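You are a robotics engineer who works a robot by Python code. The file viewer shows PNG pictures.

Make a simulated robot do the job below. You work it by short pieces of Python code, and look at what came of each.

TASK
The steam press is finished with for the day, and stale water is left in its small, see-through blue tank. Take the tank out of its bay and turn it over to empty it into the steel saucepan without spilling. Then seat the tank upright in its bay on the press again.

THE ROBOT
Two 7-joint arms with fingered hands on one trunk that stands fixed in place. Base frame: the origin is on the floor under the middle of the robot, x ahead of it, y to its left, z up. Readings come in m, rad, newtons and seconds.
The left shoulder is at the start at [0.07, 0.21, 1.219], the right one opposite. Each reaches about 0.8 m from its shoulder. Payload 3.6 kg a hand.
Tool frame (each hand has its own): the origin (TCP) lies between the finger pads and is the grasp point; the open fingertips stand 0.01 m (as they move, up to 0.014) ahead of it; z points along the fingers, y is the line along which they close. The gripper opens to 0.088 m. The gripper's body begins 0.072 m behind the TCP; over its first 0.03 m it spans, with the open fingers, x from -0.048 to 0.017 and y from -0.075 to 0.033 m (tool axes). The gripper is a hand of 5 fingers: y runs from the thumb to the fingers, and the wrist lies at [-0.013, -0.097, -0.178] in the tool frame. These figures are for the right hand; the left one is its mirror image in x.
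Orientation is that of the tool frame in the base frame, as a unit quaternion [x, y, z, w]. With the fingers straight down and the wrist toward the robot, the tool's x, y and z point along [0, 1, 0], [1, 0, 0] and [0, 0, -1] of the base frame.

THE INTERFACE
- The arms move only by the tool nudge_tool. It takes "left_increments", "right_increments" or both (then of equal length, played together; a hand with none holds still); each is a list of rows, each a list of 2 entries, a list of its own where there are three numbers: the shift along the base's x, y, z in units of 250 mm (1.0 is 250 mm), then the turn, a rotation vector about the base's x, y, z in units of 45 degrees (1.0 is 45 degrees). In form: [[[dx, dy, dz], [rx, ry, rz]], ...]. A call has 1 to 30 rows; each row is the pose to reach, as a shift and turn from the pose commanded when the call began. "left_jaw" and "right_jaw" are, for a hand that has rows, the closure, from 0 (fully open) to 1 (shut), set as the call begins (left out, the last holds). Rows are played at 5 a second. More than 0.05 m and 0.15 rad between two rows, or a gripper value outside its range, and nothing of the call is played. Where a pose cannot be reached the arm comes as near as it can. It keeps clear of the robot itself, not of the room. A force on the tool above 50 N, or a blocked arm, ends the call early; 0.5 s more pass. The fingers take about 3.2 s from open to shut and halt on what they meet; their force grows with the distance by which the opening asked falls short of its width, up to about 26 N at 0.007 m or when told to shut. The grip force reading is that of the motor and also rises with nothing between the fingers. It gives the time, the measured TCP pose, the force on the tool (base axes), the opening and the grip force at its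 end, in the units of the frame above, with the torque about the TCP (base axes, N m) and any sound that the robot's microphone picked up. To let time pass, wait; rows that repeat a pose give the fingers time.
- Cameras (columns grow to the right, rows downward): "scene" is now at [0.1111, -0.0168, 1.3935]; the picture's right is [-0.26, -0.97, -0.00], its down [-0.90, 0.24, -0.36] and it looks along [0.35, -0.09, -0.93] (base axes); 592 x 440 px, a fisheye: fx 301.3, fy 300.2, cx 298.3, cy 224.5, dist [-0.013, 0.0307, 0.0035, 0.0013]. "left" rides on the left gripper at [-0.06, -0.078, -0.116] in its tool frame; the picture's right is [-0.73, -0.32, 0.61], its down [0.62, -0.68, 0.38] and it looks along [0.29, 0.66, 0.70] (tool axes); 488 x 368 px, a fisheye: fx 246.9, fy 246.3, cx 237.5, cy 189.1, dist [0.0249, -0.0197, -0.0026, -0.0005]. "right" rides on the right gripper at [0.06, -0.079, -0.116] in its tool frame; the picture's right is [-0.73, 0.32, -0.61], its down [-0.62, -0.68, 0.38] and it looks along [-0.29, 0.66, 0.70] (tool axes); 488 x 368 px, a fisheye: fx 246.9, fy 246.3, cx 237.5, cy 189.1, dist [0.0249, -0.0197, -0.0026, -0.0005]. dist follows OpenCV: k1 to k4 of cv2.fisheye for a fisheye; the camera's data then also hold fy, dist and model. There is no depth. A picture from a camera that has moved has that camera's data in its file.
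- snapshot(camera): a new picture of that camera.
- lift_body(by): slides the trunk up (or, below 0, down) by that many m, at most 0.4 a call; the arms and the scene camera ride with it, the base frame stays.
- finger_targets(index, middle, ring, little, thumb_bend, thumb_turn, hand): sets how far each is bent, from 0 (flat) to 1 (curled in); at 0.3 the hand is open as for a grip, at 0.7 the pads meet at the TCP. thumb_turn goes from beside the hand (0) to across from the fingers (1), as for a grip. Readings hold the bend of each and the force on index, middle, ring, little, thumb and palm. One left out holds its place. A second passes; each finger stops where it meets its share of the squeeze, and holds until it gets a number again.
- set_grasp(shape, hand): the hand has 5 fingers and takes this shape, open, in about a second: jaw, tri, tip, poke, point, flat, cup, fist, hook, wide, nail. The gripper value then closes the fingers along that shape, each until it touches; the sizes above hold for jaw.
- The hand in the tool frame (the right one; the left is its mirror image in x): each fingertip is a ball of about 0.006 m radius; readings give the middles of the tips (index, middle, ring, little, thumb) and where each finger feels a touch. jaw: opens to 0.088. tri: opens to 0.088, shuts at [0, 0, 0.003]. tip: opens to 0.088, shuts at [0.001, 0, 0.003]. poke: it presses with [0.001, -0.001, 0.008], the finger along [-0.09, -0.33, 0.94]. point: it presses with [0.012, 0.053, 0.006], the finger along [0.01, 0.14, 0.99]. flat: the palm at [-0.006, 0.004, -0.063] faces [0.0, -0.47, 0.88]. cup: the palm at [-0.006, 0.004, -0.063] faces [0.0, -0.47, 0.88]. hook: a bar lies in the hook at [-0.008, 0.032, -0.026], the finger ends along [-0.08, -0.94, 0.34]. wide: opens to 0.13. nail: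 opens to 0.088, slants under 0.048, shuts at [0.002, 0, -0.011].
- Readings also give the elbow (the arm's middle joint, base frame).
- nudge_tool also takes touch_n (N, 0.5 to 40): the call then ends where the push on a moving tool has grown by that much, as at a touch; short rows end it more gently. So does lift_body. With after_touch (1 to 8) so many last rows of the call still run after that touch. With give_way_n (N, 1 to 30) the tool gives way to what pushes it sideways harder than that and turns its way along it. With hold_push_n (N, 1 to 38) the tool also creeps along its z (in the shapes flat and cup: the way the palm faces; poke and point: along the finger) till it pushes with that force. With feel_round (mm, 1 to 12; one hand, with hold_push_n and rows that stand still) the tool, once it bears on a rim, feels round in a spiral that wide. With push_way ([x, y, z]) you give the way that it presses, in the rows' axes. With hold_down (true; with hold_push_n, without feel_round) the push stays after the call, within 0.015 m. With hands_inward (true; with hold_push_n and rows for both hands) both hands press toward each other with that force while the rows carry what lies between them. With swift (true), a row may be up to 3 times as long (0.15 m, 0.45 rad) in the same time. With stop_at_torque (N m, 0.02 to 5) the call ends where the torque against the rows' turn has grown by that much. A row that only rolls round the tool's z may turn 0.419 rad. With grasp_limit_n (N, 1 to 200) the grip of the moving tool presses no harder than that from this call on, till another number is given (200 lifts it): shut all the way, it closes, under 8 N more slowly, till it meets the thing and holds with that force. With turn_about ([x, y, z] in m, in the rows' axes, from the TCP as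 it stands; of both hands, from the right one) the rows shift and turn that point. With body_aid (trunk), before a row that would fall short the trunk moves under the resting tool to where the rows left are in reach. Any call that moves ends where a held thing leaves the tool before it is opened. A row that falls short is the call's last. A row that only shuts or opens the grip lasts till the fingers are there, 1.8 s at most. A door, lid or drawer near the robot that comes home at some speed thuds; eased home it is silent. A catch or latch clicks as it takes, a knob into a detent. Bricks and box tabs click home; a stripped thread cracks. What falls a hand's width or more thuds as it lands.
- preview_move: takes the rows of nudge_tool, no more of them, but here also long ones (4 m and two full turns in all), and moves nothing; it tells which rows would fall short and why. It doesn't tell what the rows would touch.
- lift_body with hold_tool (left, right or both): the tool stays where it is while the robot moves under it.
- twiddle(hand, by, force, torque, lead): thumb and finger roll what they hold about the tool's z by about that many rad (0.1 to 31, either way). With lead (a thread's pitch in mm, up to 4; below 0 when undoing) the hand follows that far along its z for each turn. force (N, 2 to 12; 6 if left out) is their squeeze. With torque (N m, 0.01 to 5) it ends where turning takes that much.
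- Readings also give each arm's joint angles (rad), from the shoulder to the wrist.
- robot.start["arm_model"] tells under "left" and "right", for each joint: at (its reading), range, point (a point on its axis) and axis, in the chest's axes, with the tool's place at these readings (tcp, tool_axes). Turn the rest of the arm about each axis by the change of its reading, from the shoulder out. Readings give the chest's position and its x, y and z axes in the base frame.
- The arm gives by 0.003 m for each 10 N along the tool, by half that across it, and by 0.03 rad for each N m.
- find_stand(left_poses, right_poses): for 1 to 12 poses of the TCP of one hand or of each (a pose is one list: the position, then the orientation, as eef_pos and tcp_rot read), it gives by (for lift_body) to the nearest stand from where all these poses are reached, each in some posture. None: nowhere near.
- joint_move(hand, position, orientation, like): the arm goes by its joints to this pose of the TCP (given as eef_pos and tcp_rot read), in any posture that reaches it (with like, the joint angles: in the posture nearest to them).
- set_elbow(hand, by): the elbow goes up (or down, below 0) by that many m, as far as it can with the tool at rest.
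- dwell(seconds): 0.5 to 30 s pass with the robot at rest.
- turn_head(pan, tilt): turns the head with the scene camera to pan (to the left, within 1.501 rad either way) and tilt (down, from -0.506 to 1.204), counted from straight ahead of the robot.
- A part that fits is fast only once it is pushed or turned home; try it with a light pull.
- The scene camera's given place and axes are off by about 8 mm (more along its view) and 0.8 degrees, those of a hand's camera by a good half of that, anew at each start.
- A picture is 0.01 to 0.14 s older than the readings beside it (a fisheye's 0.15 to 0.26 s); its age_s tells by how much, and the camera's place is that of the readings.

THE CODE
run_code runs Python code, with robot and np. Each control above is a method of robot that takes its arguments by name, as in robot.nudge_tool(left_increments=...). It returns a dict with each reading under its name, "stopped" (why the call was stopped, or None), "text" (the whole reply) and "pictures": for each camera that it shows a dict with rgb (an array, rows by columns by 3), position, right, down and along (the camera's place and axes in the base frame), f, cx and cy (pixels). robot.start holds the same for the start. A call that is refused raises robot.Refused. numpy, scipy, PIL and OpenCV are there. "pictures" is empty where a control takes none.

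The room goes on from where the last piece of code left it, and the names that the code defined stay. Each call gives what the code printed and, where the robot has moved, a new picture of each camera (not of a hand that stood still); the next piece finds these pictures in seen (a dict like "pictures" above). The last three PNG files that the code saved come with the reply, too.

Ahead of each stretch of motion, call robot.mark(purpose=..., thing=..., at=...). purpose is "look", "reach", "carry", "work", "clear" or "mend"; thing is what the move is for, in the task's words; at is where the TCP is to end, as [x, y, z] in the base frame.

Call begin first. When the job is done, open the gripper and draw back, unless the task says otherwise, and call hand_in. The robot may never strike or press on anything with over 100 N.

Request:
begin()

```text
The code runs in /workdir/runs/start0.
t: 0.0
left_eef_pos: [0.5492, 0.084, 1.1365]
left_tcp_rot: [0.707, 0.707, 0.0, -0.001]
left_contact_force: [0.0, -0.4, 0.4]
left_moment: [-0.02, 0.0, 0.01]
left_width: 0.0876
left_grasp_force: 0.1
left_shape: jaw
left_bend: [0.3, 0.3, 0.3, 0.3, 0.3, 0.97]
left_finger forces: [0.0, 0.0, 0.0, 0.1, 0.0, 0.0]
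left_fingertips: [[-0.0053, 0.0488, 0.0017], [0.0087, 0.0505, 0.0024], [0.0228, 0.0501, 0.0003], [0.0358, 0.0479, -0.016], [-0.0003, -0.0506, 0.001]]
left_joint angles: [1.857, 0.613, -1.616, 1.847, 1.216, -1.414, 1.271]
left_elbow: [0.3267, 0.364, 1.2929]
right_eef_pos: [0.4509, -0.3471, 1.1416]
right_tcp_rot: [0.707, 0.707, 0.0, -0.001]
right_contact_force: [-1.3, 0.2, 0.1]
right_moment: [0.03, 0.0, 0.0]
right_width: 0.0878
right_grasp_force: 0.0
right_shape: jaw
right_bend: [0.3, 0.3, 0.3, 0.3, 0.3, 0.97]
right_finger forces: [0.1, 0.0, 0.0, 0.1, 0.0, 0.0]
right_fingertips: [[0.0039, 0.0484, 0.0018], [-0.0091, 0.0496, 0.0028], [-0.0223, 0.0499, -0.0001], [-0.0355, 0.0485, -0.0162], [0.0003, -0.0493, 0.0005]]
right_joint angles: [1.141, 1.47, -0.754, 2.161, -1.791, 1.408, -2.475]
right_elbow: [0.1259, -0.5125, 1.2158]
trunk travel left (down, up): [-0.754, 0.186]
chest position: [0.0026, -0.001, 1.2184]
chest axes: [[1.0, 0.0, -0.0025], [0.0, 1.0, 0.0009], [0.0025, -0.0009, 1.0]]
head pan, tilt: [-0.262, 1.201]
at 0 s; pictures: scene, right, left
```

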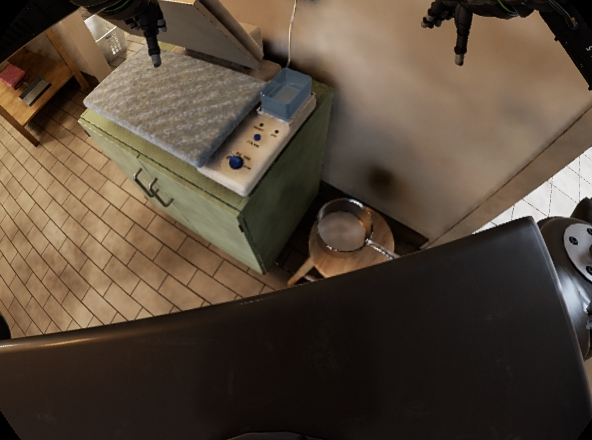

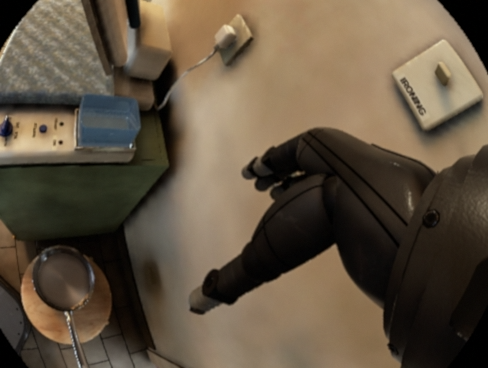

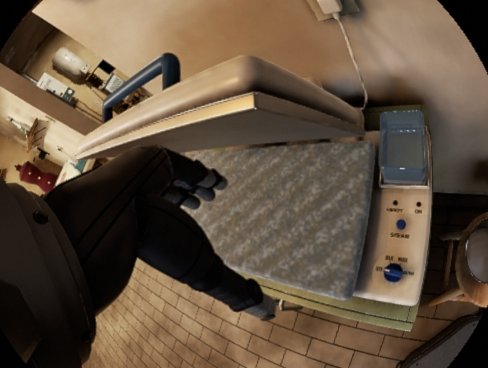

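```python
import cv2, json
from PIL import Image
print(robot.start.keys())
P=robot.start['pictures']
for k,v in P.items():
    print(k,{a:(b if a!='rgb' else b.shape) for a,b in v.items()})
print(json.dumps(robot.start['arm_model'],default=str))
def crop(p,box,s,name):
    im=Image.fromarray(np.asarray(p['rgb']).astype(np.uint8)).crop(box)
    im=im.resize((im.width*s,im.height*s),Image.BICUBIC); im.save(name)
crop(P['scene'],(210,40,350,200),6,'a.png')
crop(P['right'],(40,60,200,180),7,'b.png')
crop(P['left'],(340,85,460,235),7,'c.png')
```

```text
dict_keys(['stopped', 'text', 't', 'left_eef_pos', 'left_tcp_rot', 'left_contact_force', 'left_moment', 'left_width', 'left_grasp_force', 'left_shape', 'left_bend', 'left_finger forces', 'left_fingertips', 'left_joint angles', 'left_elbow', 'right_eef_pos', 'right_tcp_rot', 'right_contact_force', 'right_moment', 'right_width', 'right_grasp_force', 'right_shape', 'right_bend', 'right_finger forces', 'right_fingertips', 'right_joint angles', 'right_elbow', 'trunk travel left (down, up)', 'chest position', 'chest axes', 'head pan, tilt', 'pictures', 'arm_model'])
scene {'position': array([ 0.1111, -0.0168,  1.3935]), 'right': array([-2.593e-01, -9.658e-01, -2.000e-04]), 'down': array([-0.9011,  0.242 , -0.3599]), 'along': array([ 0.3476, -0.0931, -0.933 ]), 'f': 301.3, 'cx': 298.3, 'cy': 224.5, 'fy': 300.2, 'dist': array([-0.013 ,  0.0307,  0.0035,  0.0013]), 'model': 'fisheye', 'age_s': 0.207, 'rgb': (440, 592, 3)}
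right {'position': array([ 0.371 , -0.287 ,  1.2566]), 'right': array([ 0.3248, -0.7269,  0.6051]), 'down': array([-0.6817, -0.6233, -0.383 ]), 'along': array([ 0.6556, -0.2881, -0.698 ]), 'f': 246.9, 'cx': 237.5, 'cy': 189.1, 'fy': 246.3, 'dist': array([ 0.0249, -0.0197, -0.0026, -0.0005]), 'model': 'fisheye', 'age_s': 0.204, 'rgb': (368, 488, 3)}
left {'position': array([0.4718, 0.0245, 1.2533]), 'right': array([-0.3242, -0.7258, -0.6068]), 'down': array([-0.6813,  0.6241, -0.3824]), 'along': array([ 0.6562,  0.2895, -0.6968]), 'f': 246.9, 'cx': 237.5, 'cy': 189.1, 'fy': 246.3, 'dist': array([ 0.0249, -0.0197, -0.0026, -0.0005]), 'model': 'fisheye', 'age_s': 0.227, 'rgb': (368, 488, 3)}
{"left": {"at": [1.8572, 0.61174, -1.61617, 1.84691, 1.2158, -1.41284, 1.27095], "range": [[-1.15192, 2.96706], [-0.40143, 2.56563], [-2.56563, 2.56563], [0.03491, 2.51327], [-2.86234, 2.86234], [-1.41372, 1.41372], [-3.00197, 3.00197]], "point": [[0.067, 0.1435, 0.0002], [0.067, 0.2114, 0.0001], [0.1392, 0.2643, 0.0215], [0.3241, 0.3639, 0.075], [0.381, 0.2855, 0.0874], [0.4459, 0.0987, 0.0978], [0.4791, 0.0986, 0.054]], "axis": [[0.0, -1.0, 0.0009], [-0.285, 0.0009, 0.9585], [-0.7847, -0.5745, -0.2328], [0.2597, 0.0363, -0.965], [-0.3276, 0.9434, -0.0526], [-0.7615, -0.2966, -0.5763], [-0.6038, 0.0016, 0.7971]], "slides": [false, false, false, false, false, false, false], "tcp": [0.5432, 0.0858, -0.0797], "tool_axes": [[0.0, 1.0, -0.002], [1.0, 0.0, 0.0025], [0.0025, -0.002, -1.0]]}, "right": {"at": [1.14127, 1.46974, -0.75416, 2.16072, -1.79001, 1.40796, -2.47453], "range": [[-1.15192, 2.96706], [-0.40143, 2.56563], [-2.56563, 2.56563], [0.03491, 2.51327], [-2.86234, 2.86234], [-1.41372, 1.41372], [-3.00197, 3.00197]], "point": [[0.067, -0.1412, 0.0004], [0.067, -0.2092, 0.0005], [0.0754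, -0.3007, -0.0032], [0.1219, -0.5124, -0.0009], [0.2057, -0.4784, 0.0359], [0.3473, -0.3573, 0.1031], [0.3806, -0.3574, 0.0593]], "axis": [[0.0, -1.0, 0.0009], [-0.4142, -0.0008, -0.9102], [0.0918, -0.9949, -0.0408], [-0.3764, -0.0726, 0.9236], [0.7151, 0.6111, 0.3395], [-0.4931, 0.7852, -0.3747], [0.6049, -0.0001, -0.7963]], "slides": [false, false, false, false, false, false, false], "tcp": [0.4449, -0.3448, -0.0743], "tool_axes": [[-0.0006, 1.0, -0.0006], [1.0, 0.0006, 0.0039], [0.0039, -0.0006, -1.0]]}}
at 0 s; pictures: a.png, b.png, c.png
```

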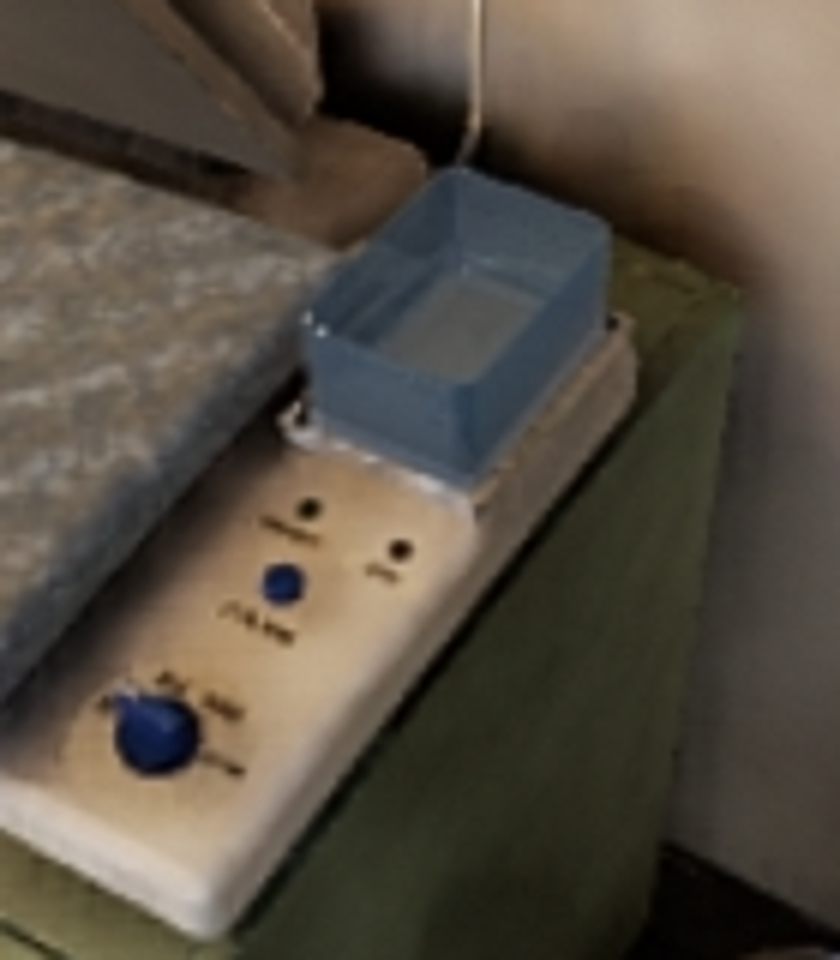

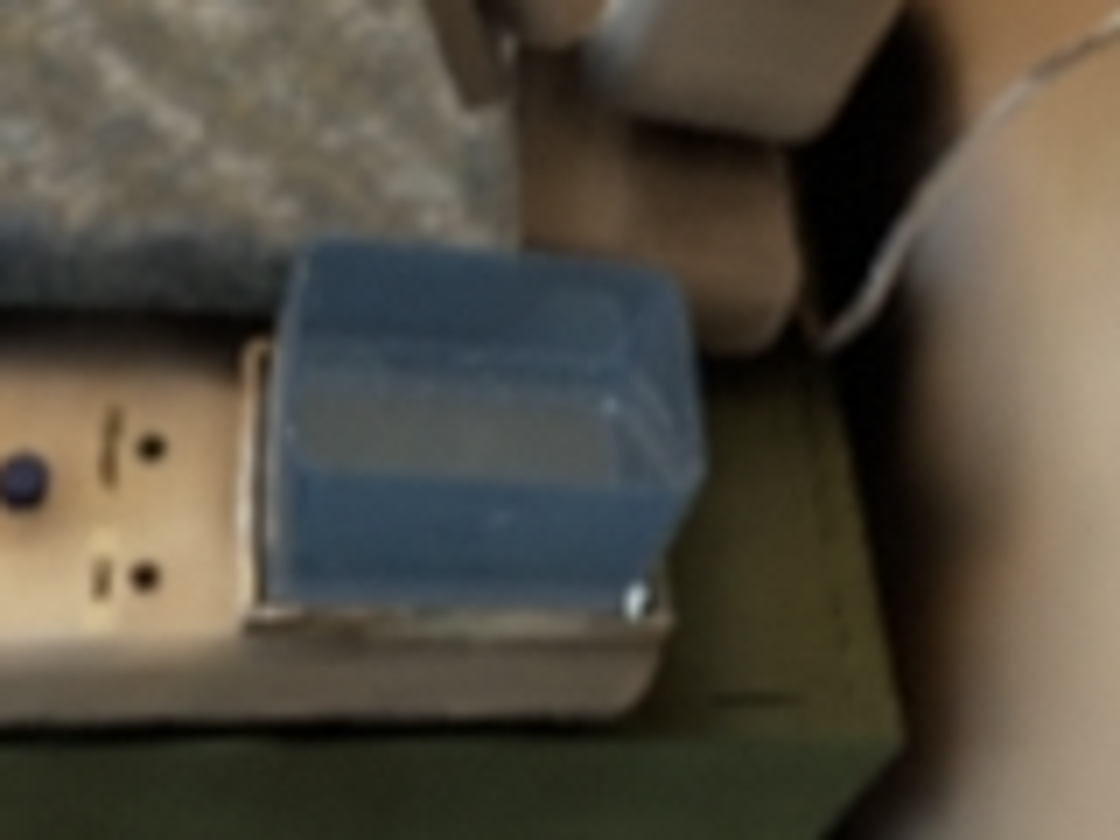

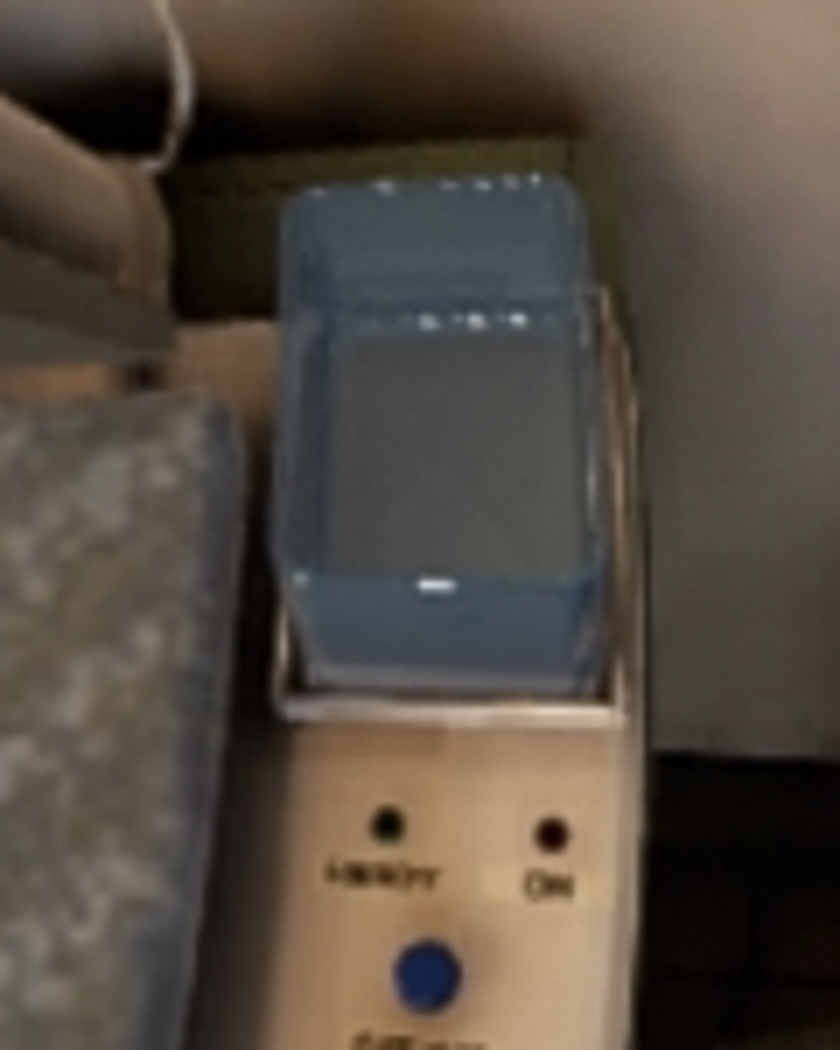

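```python
from scipy.spatial.transform import Rotation as Rot
from scipy.optimize import least_squares
np.set_printoptions(precision=4,suppress=True,linewidth=150)
def Kd(p): return np.array([[p['f'],0,p['cx']],[0,p['fy'],p['cy']],[0,0,1.]]), np.array(p['dist'],float)
def Rm(p): return np.array([p['right'],p['down'],p['along']],float).T
def ray(p,uv):
    K,D=Kd(p)
    x=(uv[0]-K[0,2])/K[0,0]; y=(uv[1]-K[1,2])/K[1,1]; td=np.hypot(x,y); t=td
    for _ in range(20):
        t=td/(1+D[0]*t**2+D[1]*t**4+D[2]*t**6+D[3]*t**8)
    d=np.array([np.sin(t)*x/td,np.sin(t)*y/td,np.cos(t)])
    d=Rm(p)@d
    return np.array(p['position'],float),d/np.linalg.norm(d)
def proj(p,X):
    K,D=Kd(p); X=np.atleast_2d(X)
    c=(X-p['position'])@Rm(p)
    r=np.hypot(c[:,0],c[:,1]); t=np.arctan2(r,c[:,2])
    td=t*(1+D[0]*t**2+D[1]*t**4+D[2]*t**6+D[3]*t**8)
    return np.c_[K[0,0]*td*c[:,0]/r+K[0,2],K[1,1]*td*c[:,1]/r+K[1,2]]
def tri(obs):
    A=np.zeros((3,3));b=np.zeros(3)
    for p,uv in obs:
        o,d=ray(p,uv);M=np.eye(3)-np.outer(d,d);A+=M;b+=M@o
    X=np.linalg.solve(A,b)
    return X,[np.round(proj(p,X)[0]-uv,1) for p,uv in obs]
def onz(p,uv,z):
    o,d=ray(p,uv);return o+d*(z-o[2])/d[2]
def un(box,s): return lambda u,v: np.array([box[0]+(u+.5)/s-.5,box[1]+(v+.5)/s-.5])
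a=un((210,40),6);b=un((40,60),7);c=un((340,85),7)
S,R_,L=P['scene'],P['right'],P['left']
pts={'ready':(a(308,510),b(151,447),c(387,824)),
'on':(a(400,550),b(144,577),c(551,833)),
'steam':(a(283,583),b(22,480),c(426,973)),
'FL':(a(312,325),b(305,243),c(283,578)),
'FR':(a(467,388),b(285,468),c(603,578)),
'BL':(a(455,165),b(680,272),c(283,192)),
'BR':(a(615,220),b(705,485),c(578,175)),
'bayFR':(a(470,500),b(245,615),c(622,708)),
'bayFL':(a(280,420),b(250,343),c(277,705)),
'bayBR':(a(630,318),b(668,615),c(605,288)),
}
for k,v in pts.items(): print(k,*tri(list(zip((S,R_,L),v))))
def avg(cam,n=6):
    ims=[];
    for i in range(n):
        r=robot.snapshot(camera=cam); p=r['pictures'][cam]; ims.append(np.asarray(p['rgb'],float))
    p=dict(p);p['rgb']=np.mean(ims,0);return p
A0={k:avg(k) for k in ('scene','left','right')}
crop(A0['scene'],(280,170,420,300),7,'a.png')
crop(A0['right'],(0,225,140,368),7,'b.png')
crop(A0['left'],(400,190,488,330),7,'c.png')
```

```text
ready [ 0.617  -0.0552  0.8022] [array([0.3, 0.7]), array([ 0.4, -1. ]), array([ 0.2, -0. ])]
on [ 0.5851 -0.0876  0.8013] [array([0.2, 0.7]), array([ 0.5, -1.1]), array([0.4, 0.1])]
steam [ 0.578  -0.0376  0.8058] [array([0.4, 0.7]), array([ 0.5, -1.1]), array([0.2, 0.2])]
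FL [ 0.6592 -0.0676  0.8705] [array([-1.4,  0.8]), array([ 0.4, -0.2]), array([ 1.4, -1.4])]
FR [ 0.6021 -0.1214  0.8727] [array([-0.3,  0.9]), array([ 1. , -1.2]), array([ 0.9, -0. ])]
BL [ 0.7452 -0.148   0.8702] [array([-1.4,  1. ]), array([ 0.6, -0.2]), array([ 1.1, -1.4])]
BR [ 0.6855 -0.205   0.8733] [array([-0.8,  1. ]), array([ 0.4, -0.3]), array([ 0.6, -1.4])]
bayFR [ 0.5942 -0.1215  0.8117] [array([0.7, 1. ]), array([ 0.6, -1.7]), array([0.2, 0.2])]
bayFL [ 0.66   -0.0526  0.8145] [array([0.4, 1.1]), array([ 0.1, -1.1]), array([ 0.1, -0.8])]
bayBR [ 0.6863 -0.2146  0.8119] [array([-0.8,  0.6]), array([ 0.3, -0.1]), array([ 0.5, -0.8])]
at 0 s; pictures: a.png, b.png, c.png
```

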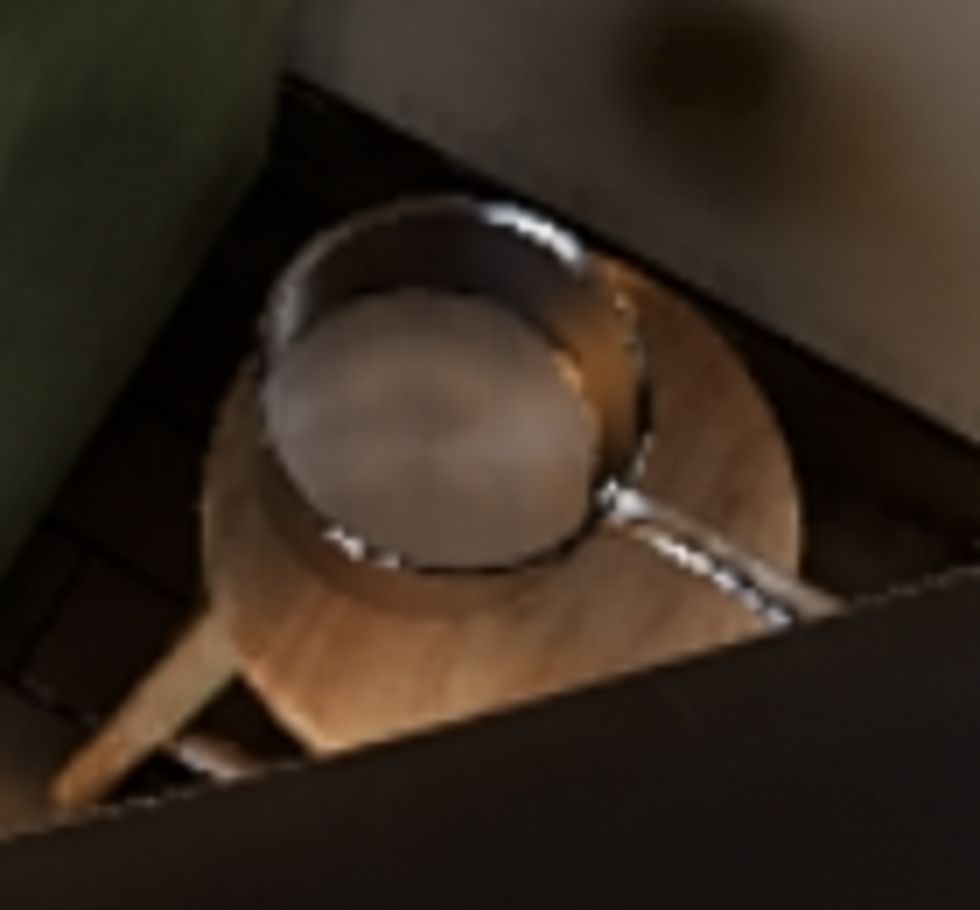

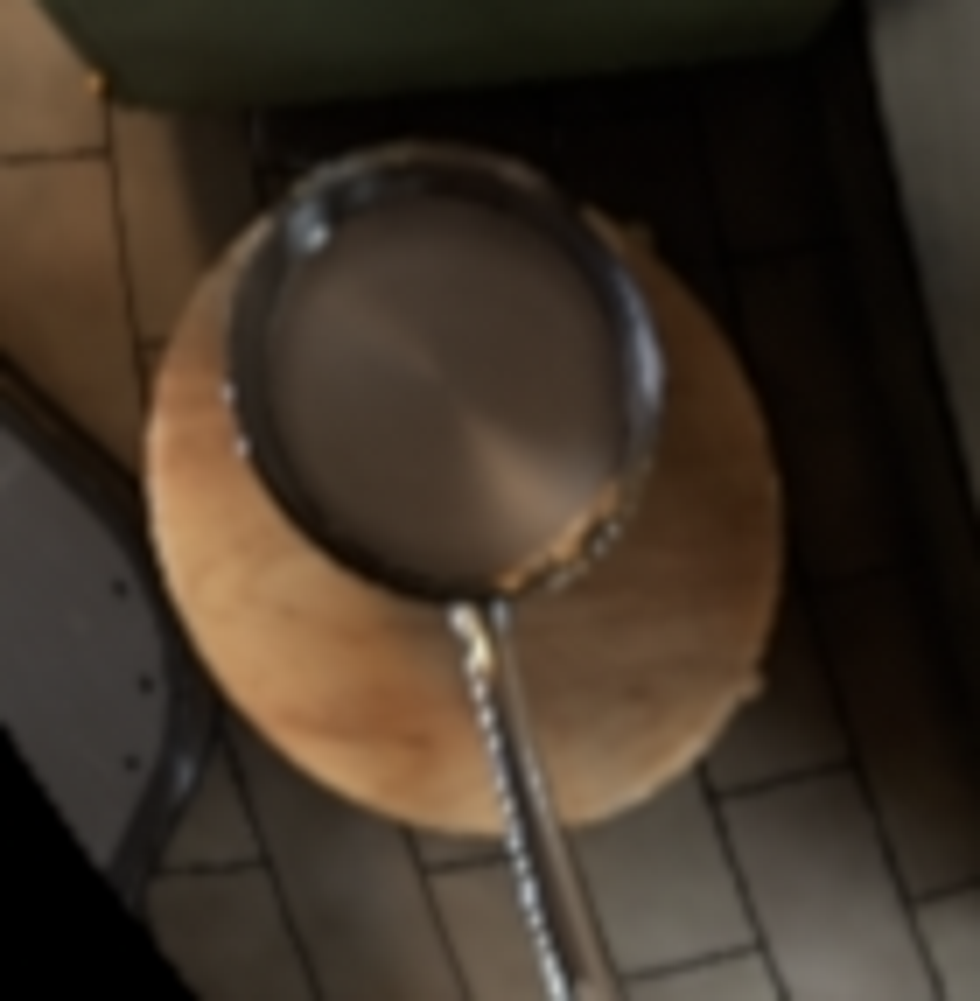

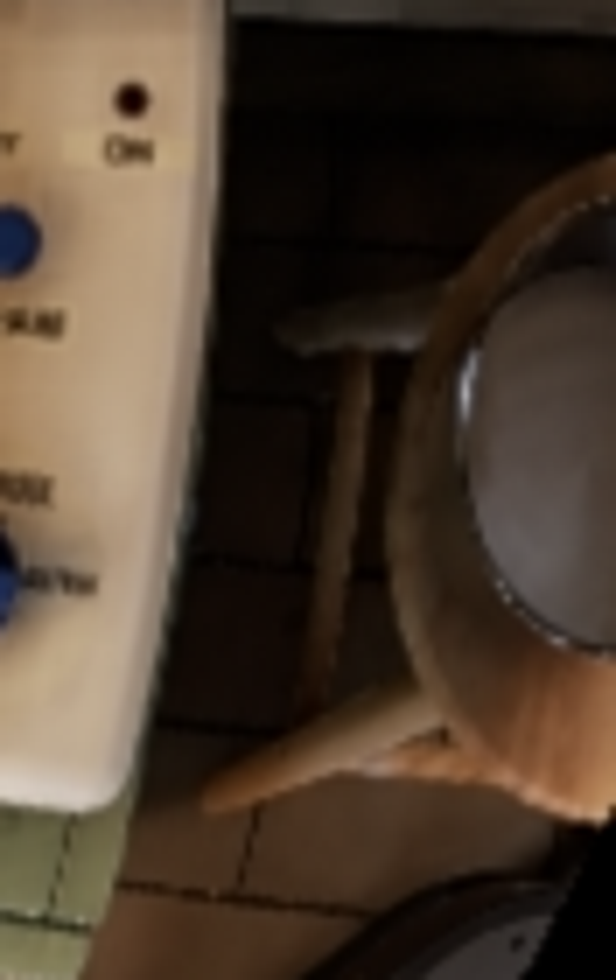

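```python
a=un((280,170),7);b=un((0,225),7);c=un((400,190),7)
rim=[(S,a(*q)) for q in [(455,198),(530,222),(620,300),(648,400),(600,515),(470,572),(345,540),(262,400),(275,300),(350,225)]]+\
    [(R_,b(*q)) for q in [(420,145),(300,195),(232,330),(242,447),(330,555),(440,600),(560,580),(640,480),(662,370),(590,220)]]+\
    [(L,c(*q)) for q in [(590,205),(520,260),(462,400),(470,520),(505,595),(590,650)]]
def f(x): return [np.linalg.norm(onz(p,uv,x[2])[:2]-x[:2])-x[3] for p,uv in rim]
r=least_squares(f,[.35,-.25,.6,.08]);print('pan',r.x,r.fun)
st=[(S,a(*q)) for q in [(205,480),(220,620),(310,745),(800,520),(760,380),(660,280)]]+[(R_,b(*q)) for q in [(145,470),(200,660),(350,800),(560,828),(700,740),(782,500),(720,320),(200,300)]]+[(L,c(*q)) for q in [(590,160),(480,245),(395,430),(400,620),(470,750)]]
def f2(x): return [np.linalg.norm(onz(p,uv,x[2])[:2]-x[:2])-x[3] for p,uv in st]
r2=least_squares(f2,[.35,-.25,.5,.15]);print('stool',r2.x,r2.fun)
print('handle root',tri([(S,a(615,500)),(R_,b(480,615))]))
print('pan bottom',tri([(S,a(430,440)),(R_,b(450,390))]))
for k,n in (('scene','a'),('right','b'),('left','c')):
    p=A0[k];crop(p,(0,0,p['rgb'].shape[1],p['rgb'].shape[0]),3 if k!='scene' else 2,n+'.png')
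```

```text
pan [ 0.3992 -0.2456  0.5235  0.0891] [ 0.0018 -0.0016 -0.0022 -0.0024 -0.0018  0.0001  0.0027  0.0001  0.0014  0.0003 -0.0001 -0.0013 -0.0004  0.003   0.0006  0.0005  0.002  -0.0003
  0.0019 -0.0001  0.0015  0.0002 -0.0013 -0.0015 -0.0009 -0.0023]
stool [ 0.3597 -0.277   0.4214  0.1506] [ 0.0015  0.0036  0.0035 -0.0033  0.0003  0.0012  0.0005  0.0024  0.0019  0.     -0.003   0.0003  0.002  -0.0052  0.0017  0.0003 -0.0006 -0.0021
 -0.005 ]
handle root (array([ 0.3285, -0.3046,  0.5055]), [array([1.2, 0.6]), array([-0.4, -1.5])])
pan bottom (array([ 0.3996, -0.2462,  0.4381]), [array([0.7, 0.4]), array([-0.2, -0.9])])
at 0 s; pictures: a.png, b.png, c.png
```

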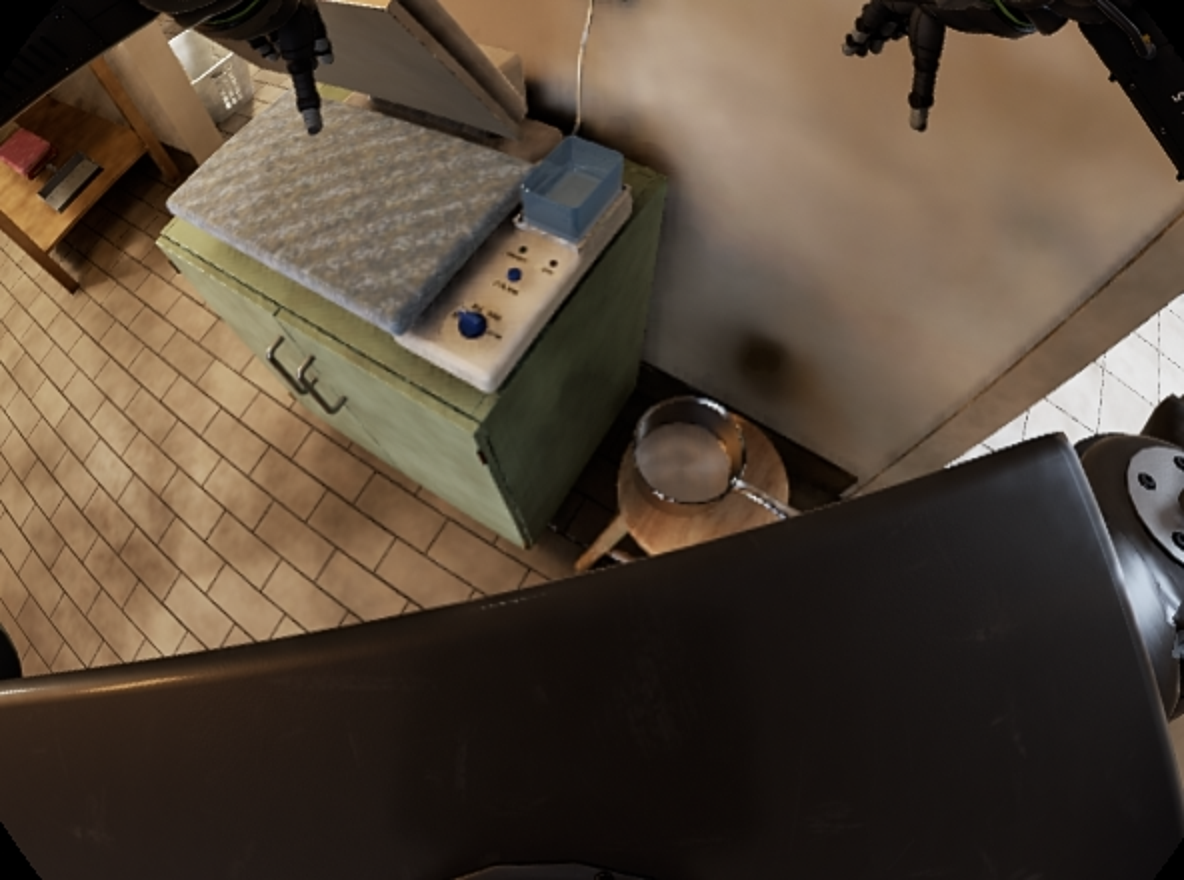

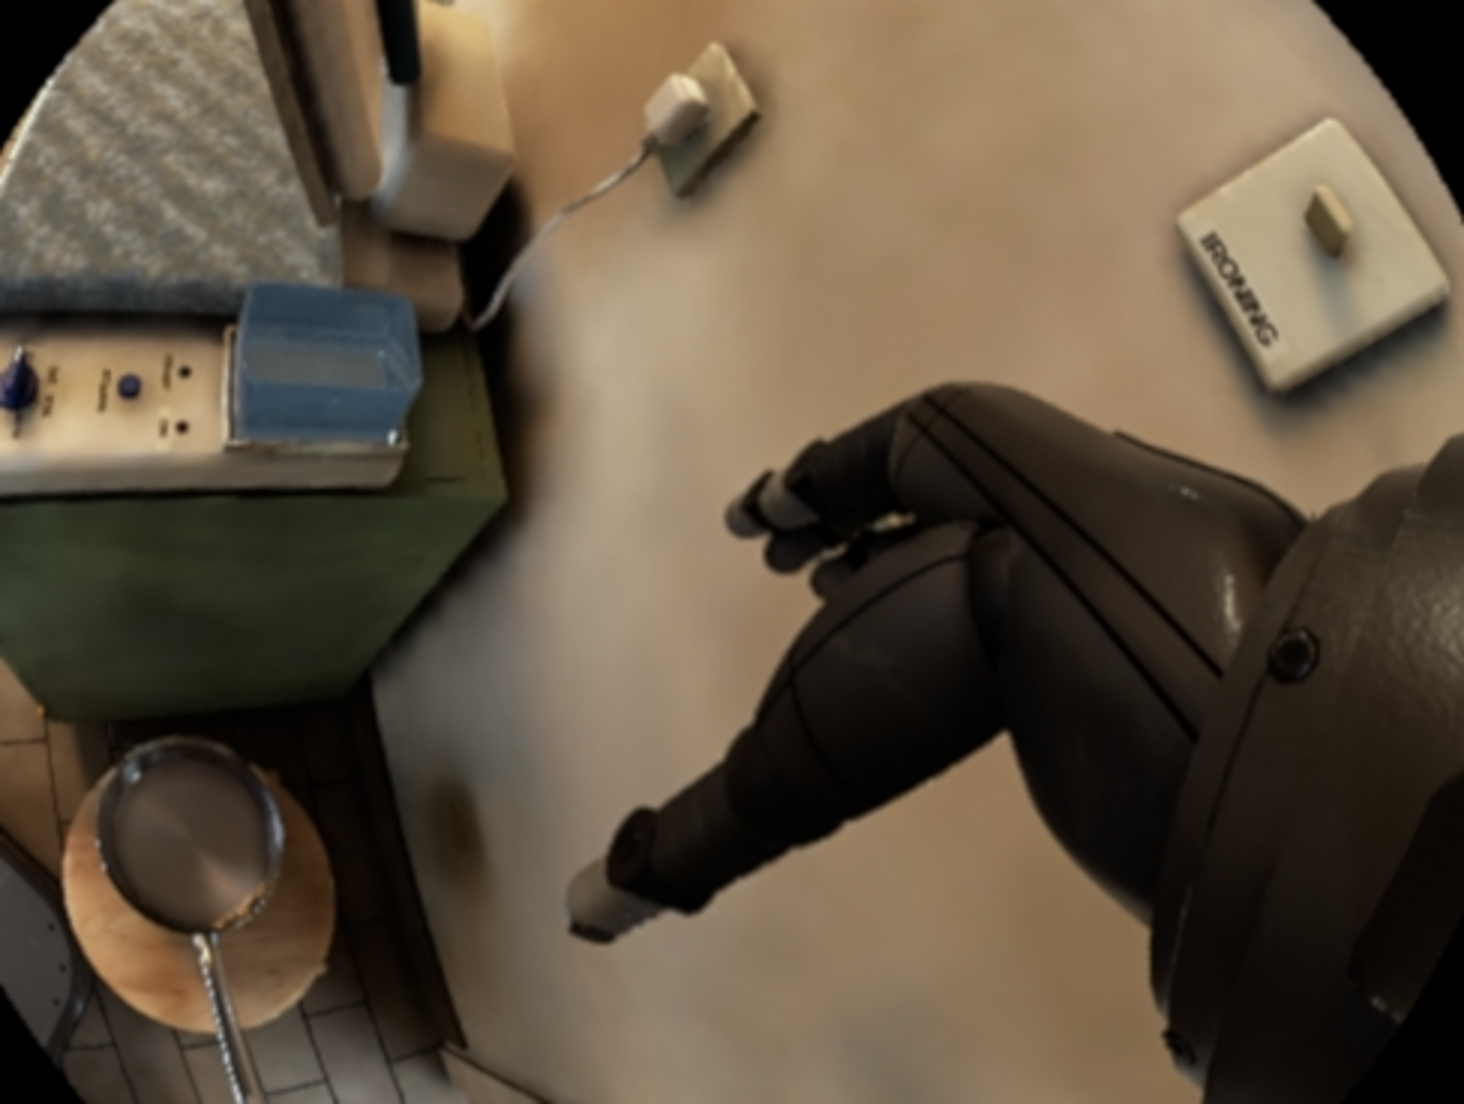

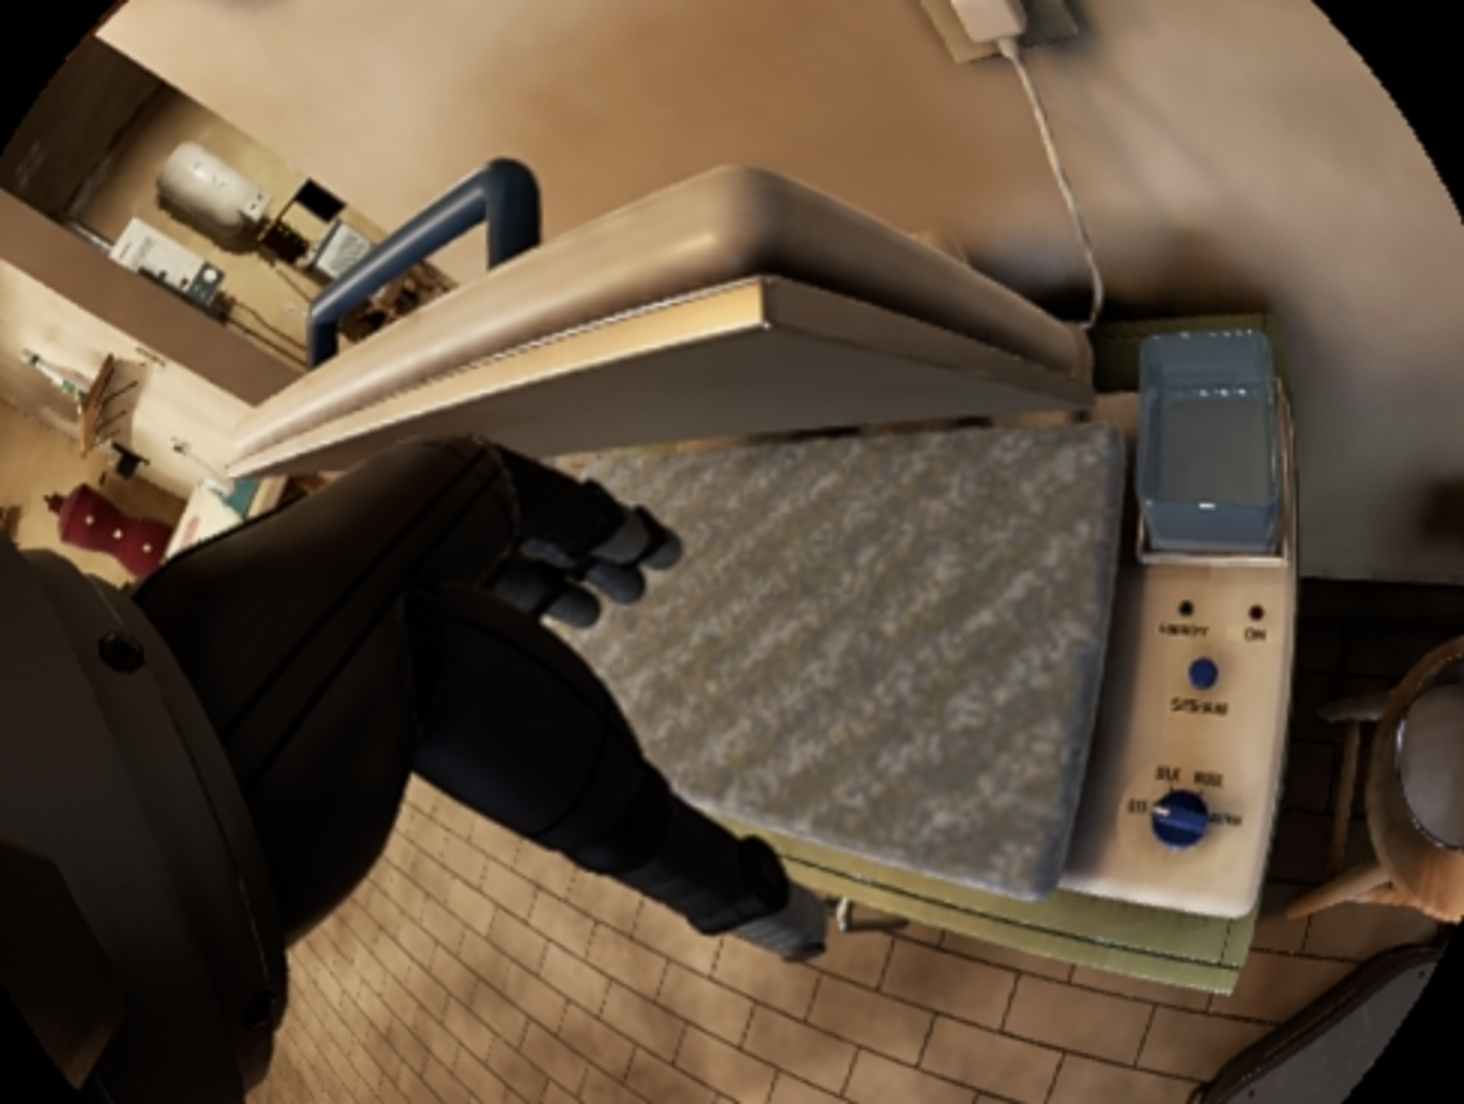

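```python
a=un((0,0),2);b=un((0,0),3);c=un((0,0),3)
U=np.array([1,-1,0])/2**.5;V=np.array([1,1,0])/2**.5;Z=np.array([0,0,1.])
def uvz(X): X=np.asarray(X);return np.stack([X@U,X@V,X@Z],-1)
def show(n,obs):
    X,e=tri(obs);print(n,X,'uvz',uvz(X),e)
show('cab back right',[(S,a(668,177)),(R_,b(507,497)),(L,c(1283,314))])
show('cab front right',[(S,a(482,420)),(L,c(1232,993))])
show('pad FR',[(S,a(398,326)),(L,c(1040,890))])
show('pad BR',[(R_,b(338,280)),(L,c(1108,425))])
show('press FR',[(S,a(490,382)),(L,c(1250,912))])
show('knob',[(S,a(472,324)),(R_,b(17,382)),(L,c(1180,818))])
show('lid corner top',[(S,a(385,12)),(L,c(768,326))])
show('lid corner low',[(S,a(518,138)),(R_,b(322,225)),(L,c(1092,405))])
show('plug cord',[(R_,b(650,143)),(L,c(1007,45))])
show('socket corner',[(R_,b(680,197)),(L,c(1075,35))])
for n,p,uv in [('floor-wall',R_,b(350,700)),('fw2',R_,b(440,1045)),('cab foot',S,a(527,547)),('cab foot',R_,b(47,716)),('wall end',S,a(840,497)),('base',R_,b(75,950)),('base',R_,b(0,830)),('base',R_,b(90,990)),('base',R_,b(60,1060)),('base',L,c(1410,945)),('base',L,c(1200,1095))]:
    X=onz(p,uv,0);print(n,X,uvz(X),onz(p,uv,.25))
def onu(p,uv,u):
    o,d=ray(p,uv);return o+d*(u-o@U)/(d@U)
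for n,p,uv in [('sw1',R_,b(1180,220)),('sw2',R_,b(1333,120)),('sw3',R_,b(1275,390)),('sw4',R_,b(1448,290)),('door edge',S,a(860,485)),('door edge',S,a(1180,210))]:
    X=onu(p,uv,.71);print(n,X,uvz(X))
for uv in [a(160,240),a(482,420)]: print(uvz(onz(S,uv,.76)))
for uv in [a(168,205),a(300,95)]: print(uvz(onz(S,uv,.845)))
print(onz(L,c(510,160),1.16),onz(L,c(230,470),1.07))
```

```text
cab back right [ 0.7533 -0.2987  0.7511] uvz [0.7439 0.3215 0.7511] [array([-0.7,  0.3]), array([0.2, 0.2]), array([ 0.4, -0.5])]
cab front right [0.4104 0.0438 0.7744] uvz [0.2593 0.3212 0.7744] [array([-2.2,  0.6]), array([ 2.4, -1.9])]
pad FR [0.5262 0.1077 0.8334] uvz [0.2959 0.4483 0.8334] [array([ 0.3, -0. ]), array([-0.3,  0.2])]
pad BR [ 0.7297 -0.092   0.8454] uvz [0.581  0.4509 0.8454] [array([-0.7,  0.5]), array([-0.4, -0.9])]
press FR [0.447  0.0181 0.7913] uvz [0.3033 0.3289 0.7913] [array([ 0.5, -0.2]), array([-0.5,  0.5])]
knob [0.5171 0.0234 0.8097] uvz [0.3491 0.3822 0.8097] [array([0.8, 0.4]), array([ 0.2, -0.8]), array([-0.4,  0.4])]
lid corner top [0.5705 0.0257 1.1837] uvz [0.3853 0.4216 1.1837] [array([-0.8,  0.5]), array([ 1.4, -2.5])]
lid corner low [ 0.7065 -0.0775  0.9093] uvz [0.5544 0.4448 0.9093] [array([0.3, 1.8]), array([ 0.3, -1.5]), array([-0.1, -1.6])]
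plug cord [ 0.8609 -0.2022  1.0226] uvz [0.7517 0.4658 1.0226] [array([ 0.1, -0. ]), array([0.1, 0.1])]
socket corner [ 0.8469 -0.245   1.0104] uvz [0.772  0.4256 1.0104] [array([-0.8,  0.7]), array([-0.6, -1. ])]
floor-wall [ 0.7693 -0.3089  0.    ] [0.7624 0.3256 0.    ] [ 0.69   -0.3045  0.25  ]
fw2 [ 0.3422 -0.7326  0.    ] [ 0.76   -0.2761  0.    ] [ 0.3479 -0.644   0.25  ]
cab foot [0.4338 0.0684 0.    ] [0.2584 0.3551 0.    ] [0.3759 0.0531 0.25  ]
cab foot [0.4099 0.0807 0.    ] [0.2328 0.3469 0.    ] [0.4022 0.0076 0.25  ]
wall end [ 0.3439 -0.7201 -0.    ] [ 0.7523 -0.266  -0.    ] [ 0.3021 -0.5939  0.25  ]
base [ 0.1428 -0.1578  0.    ] [ 0.2126 -0.0106  0.    ] [ 0.1882 -0.1835  0.25  ]
base [ 0.2117  0.04   -0.    ] [ 0.1214  0.178  -0.    ] [ 0.2434 -0.025   0.25  ]
base [ 0.1032 -0.2069  0.    ] [ 0.2193 -0.0733  0.    ] [ 0.1565 -0.2228  0.25  ]
base [-0.0384 -0.213   0.    ] [ 0.1235 -0.1778  0.    ] [ 0.043  -0.2278  0.25  ]
base [ 0.1831 -0.1848  0.    ] [ 0.2601 -0.0012  0.    ] [ 0.2407 -0.143   0.25  ]
base [0.1869 0.2031 0.    ] [-0.0115  0.2757  0.    ] [0.2437 0.1675 0.25  ]
sw1 [ 0.6226 -0.3814  1.2585] [0.71   0.1706 1.2585]
sw2 [ 0.6229 -0.3812  1.3279] [0.71   0.1709 1.3279]
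sw3 [ 0.5774 -0.4267  1.2568] [0.71   0.1066 1.2568]
sw4 [ 0.5771 -0.427   1.3273] [0.71   0.1062 1.3273]
door edge [ 0.3234 -0.6807  0.1946] [ 0.71   -0.2526  0.1946]
door edge [ 0.3155 -0.6886  1.1129] [ 0.71   -0.2639  1.1129]
[0.2617 1.0456 0.76  ]
[0.2671 0.3235 0.76  ]
[0.2951 0.97   0.845 ]
[0.5843 0.9373 0.845 ]
[0.8885 0.0679 1.16  ] [1.5332 0.8091 1.07  ]
at 0 s; pictures: none, as the robot has not moved
```

```python
def ortho(p,o,e1,e2,r1,r2,res,grid=0.01,gain=1,gam=1):
    s=np.arange(r1[0],r1[1],res);t=np.arange(r2[1],r2[0],-res)
    SS,TT=np.meshgrid(s,t);X=o+SS[...,None]*e1+TT[...,None]*e2
    uv=proj(p,X.reshape(-1,3)).reshape(*SS.shape,2).astype(np.float32)
    im=cv2.remap(np.asarray(p['rgb'],np.float32),uv[...,0],uv[...,1],cv2.INTER_CUBIC)
    im=np.clip(255*(np.clip(im*gain,0,255)/255)**gam,0,255).astype(np.uint8).copy()
    if grid:
        ov=im.copy()
        for g in np.arange(np.ceil(r1[0]/grid),r1[1]/grid):
            x=int(round((g*grid-r1[0])/res));cv2.line(ov,(x,0),(x,im.shape[0]),(255,255,0),1)
        for g in np.arange(np.ceil(r2[0]/grid),r2[1]/grid):
            y=int(round((r2[1]-g*grid)/res));cv2.line(ov,(0,y),(im.shape[1],y),(255,255,0),1)
        im=cv2.addWeighted(ov,.2,im,.8,0)
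        for g in np.arange(np.ceil(r1[0]/grid),r1[1]/grid):
            if g%2==0: cv2.putText(im,'%d'%round(g*grid*1000),(int((g*grid-r1[0])/res)-12,12),0,.4,(255,255,0),1)
        for g in np.arange(np.ceil(r2[0]/grid),r2[1]/grid):
            if g%2==0: cv2.putText(im,'%d'%round(g*grid*1000),(0,int((r2[1]-g*grid)/res)+4),0,.4,(255,255,0),1)
    return im
st0=robot.start
Rr=Rot.from_quat(st0['right_tcp_rot']).as_matrix();pr=np.array(st0['right_eef_pos'])
Image.fromarray(ortho(A0['right'],pr,Rr[:,1],Rr[:,2],(-.09,.09),(-.11,.03),.0002,gam=.5)).save('a.png')
ims=[ortho(A0[k],Z*.872,-V,U,(-.46,-.30),(.48,.66),.0003) for k in ('scene','left','right')]
Image.fromarray(np.hstack(ims)).save('b.png')
ims=[ortho(A0[k],Z*.812,-V,U,(-.46,-.30),(.48,.66),.0003) for k in ('scene','left','right')]
Image.fromarray(np.hstack(ims)).save('c.png')
```

```text
at 0 s; pictures: a.png, b.png, c.png
```

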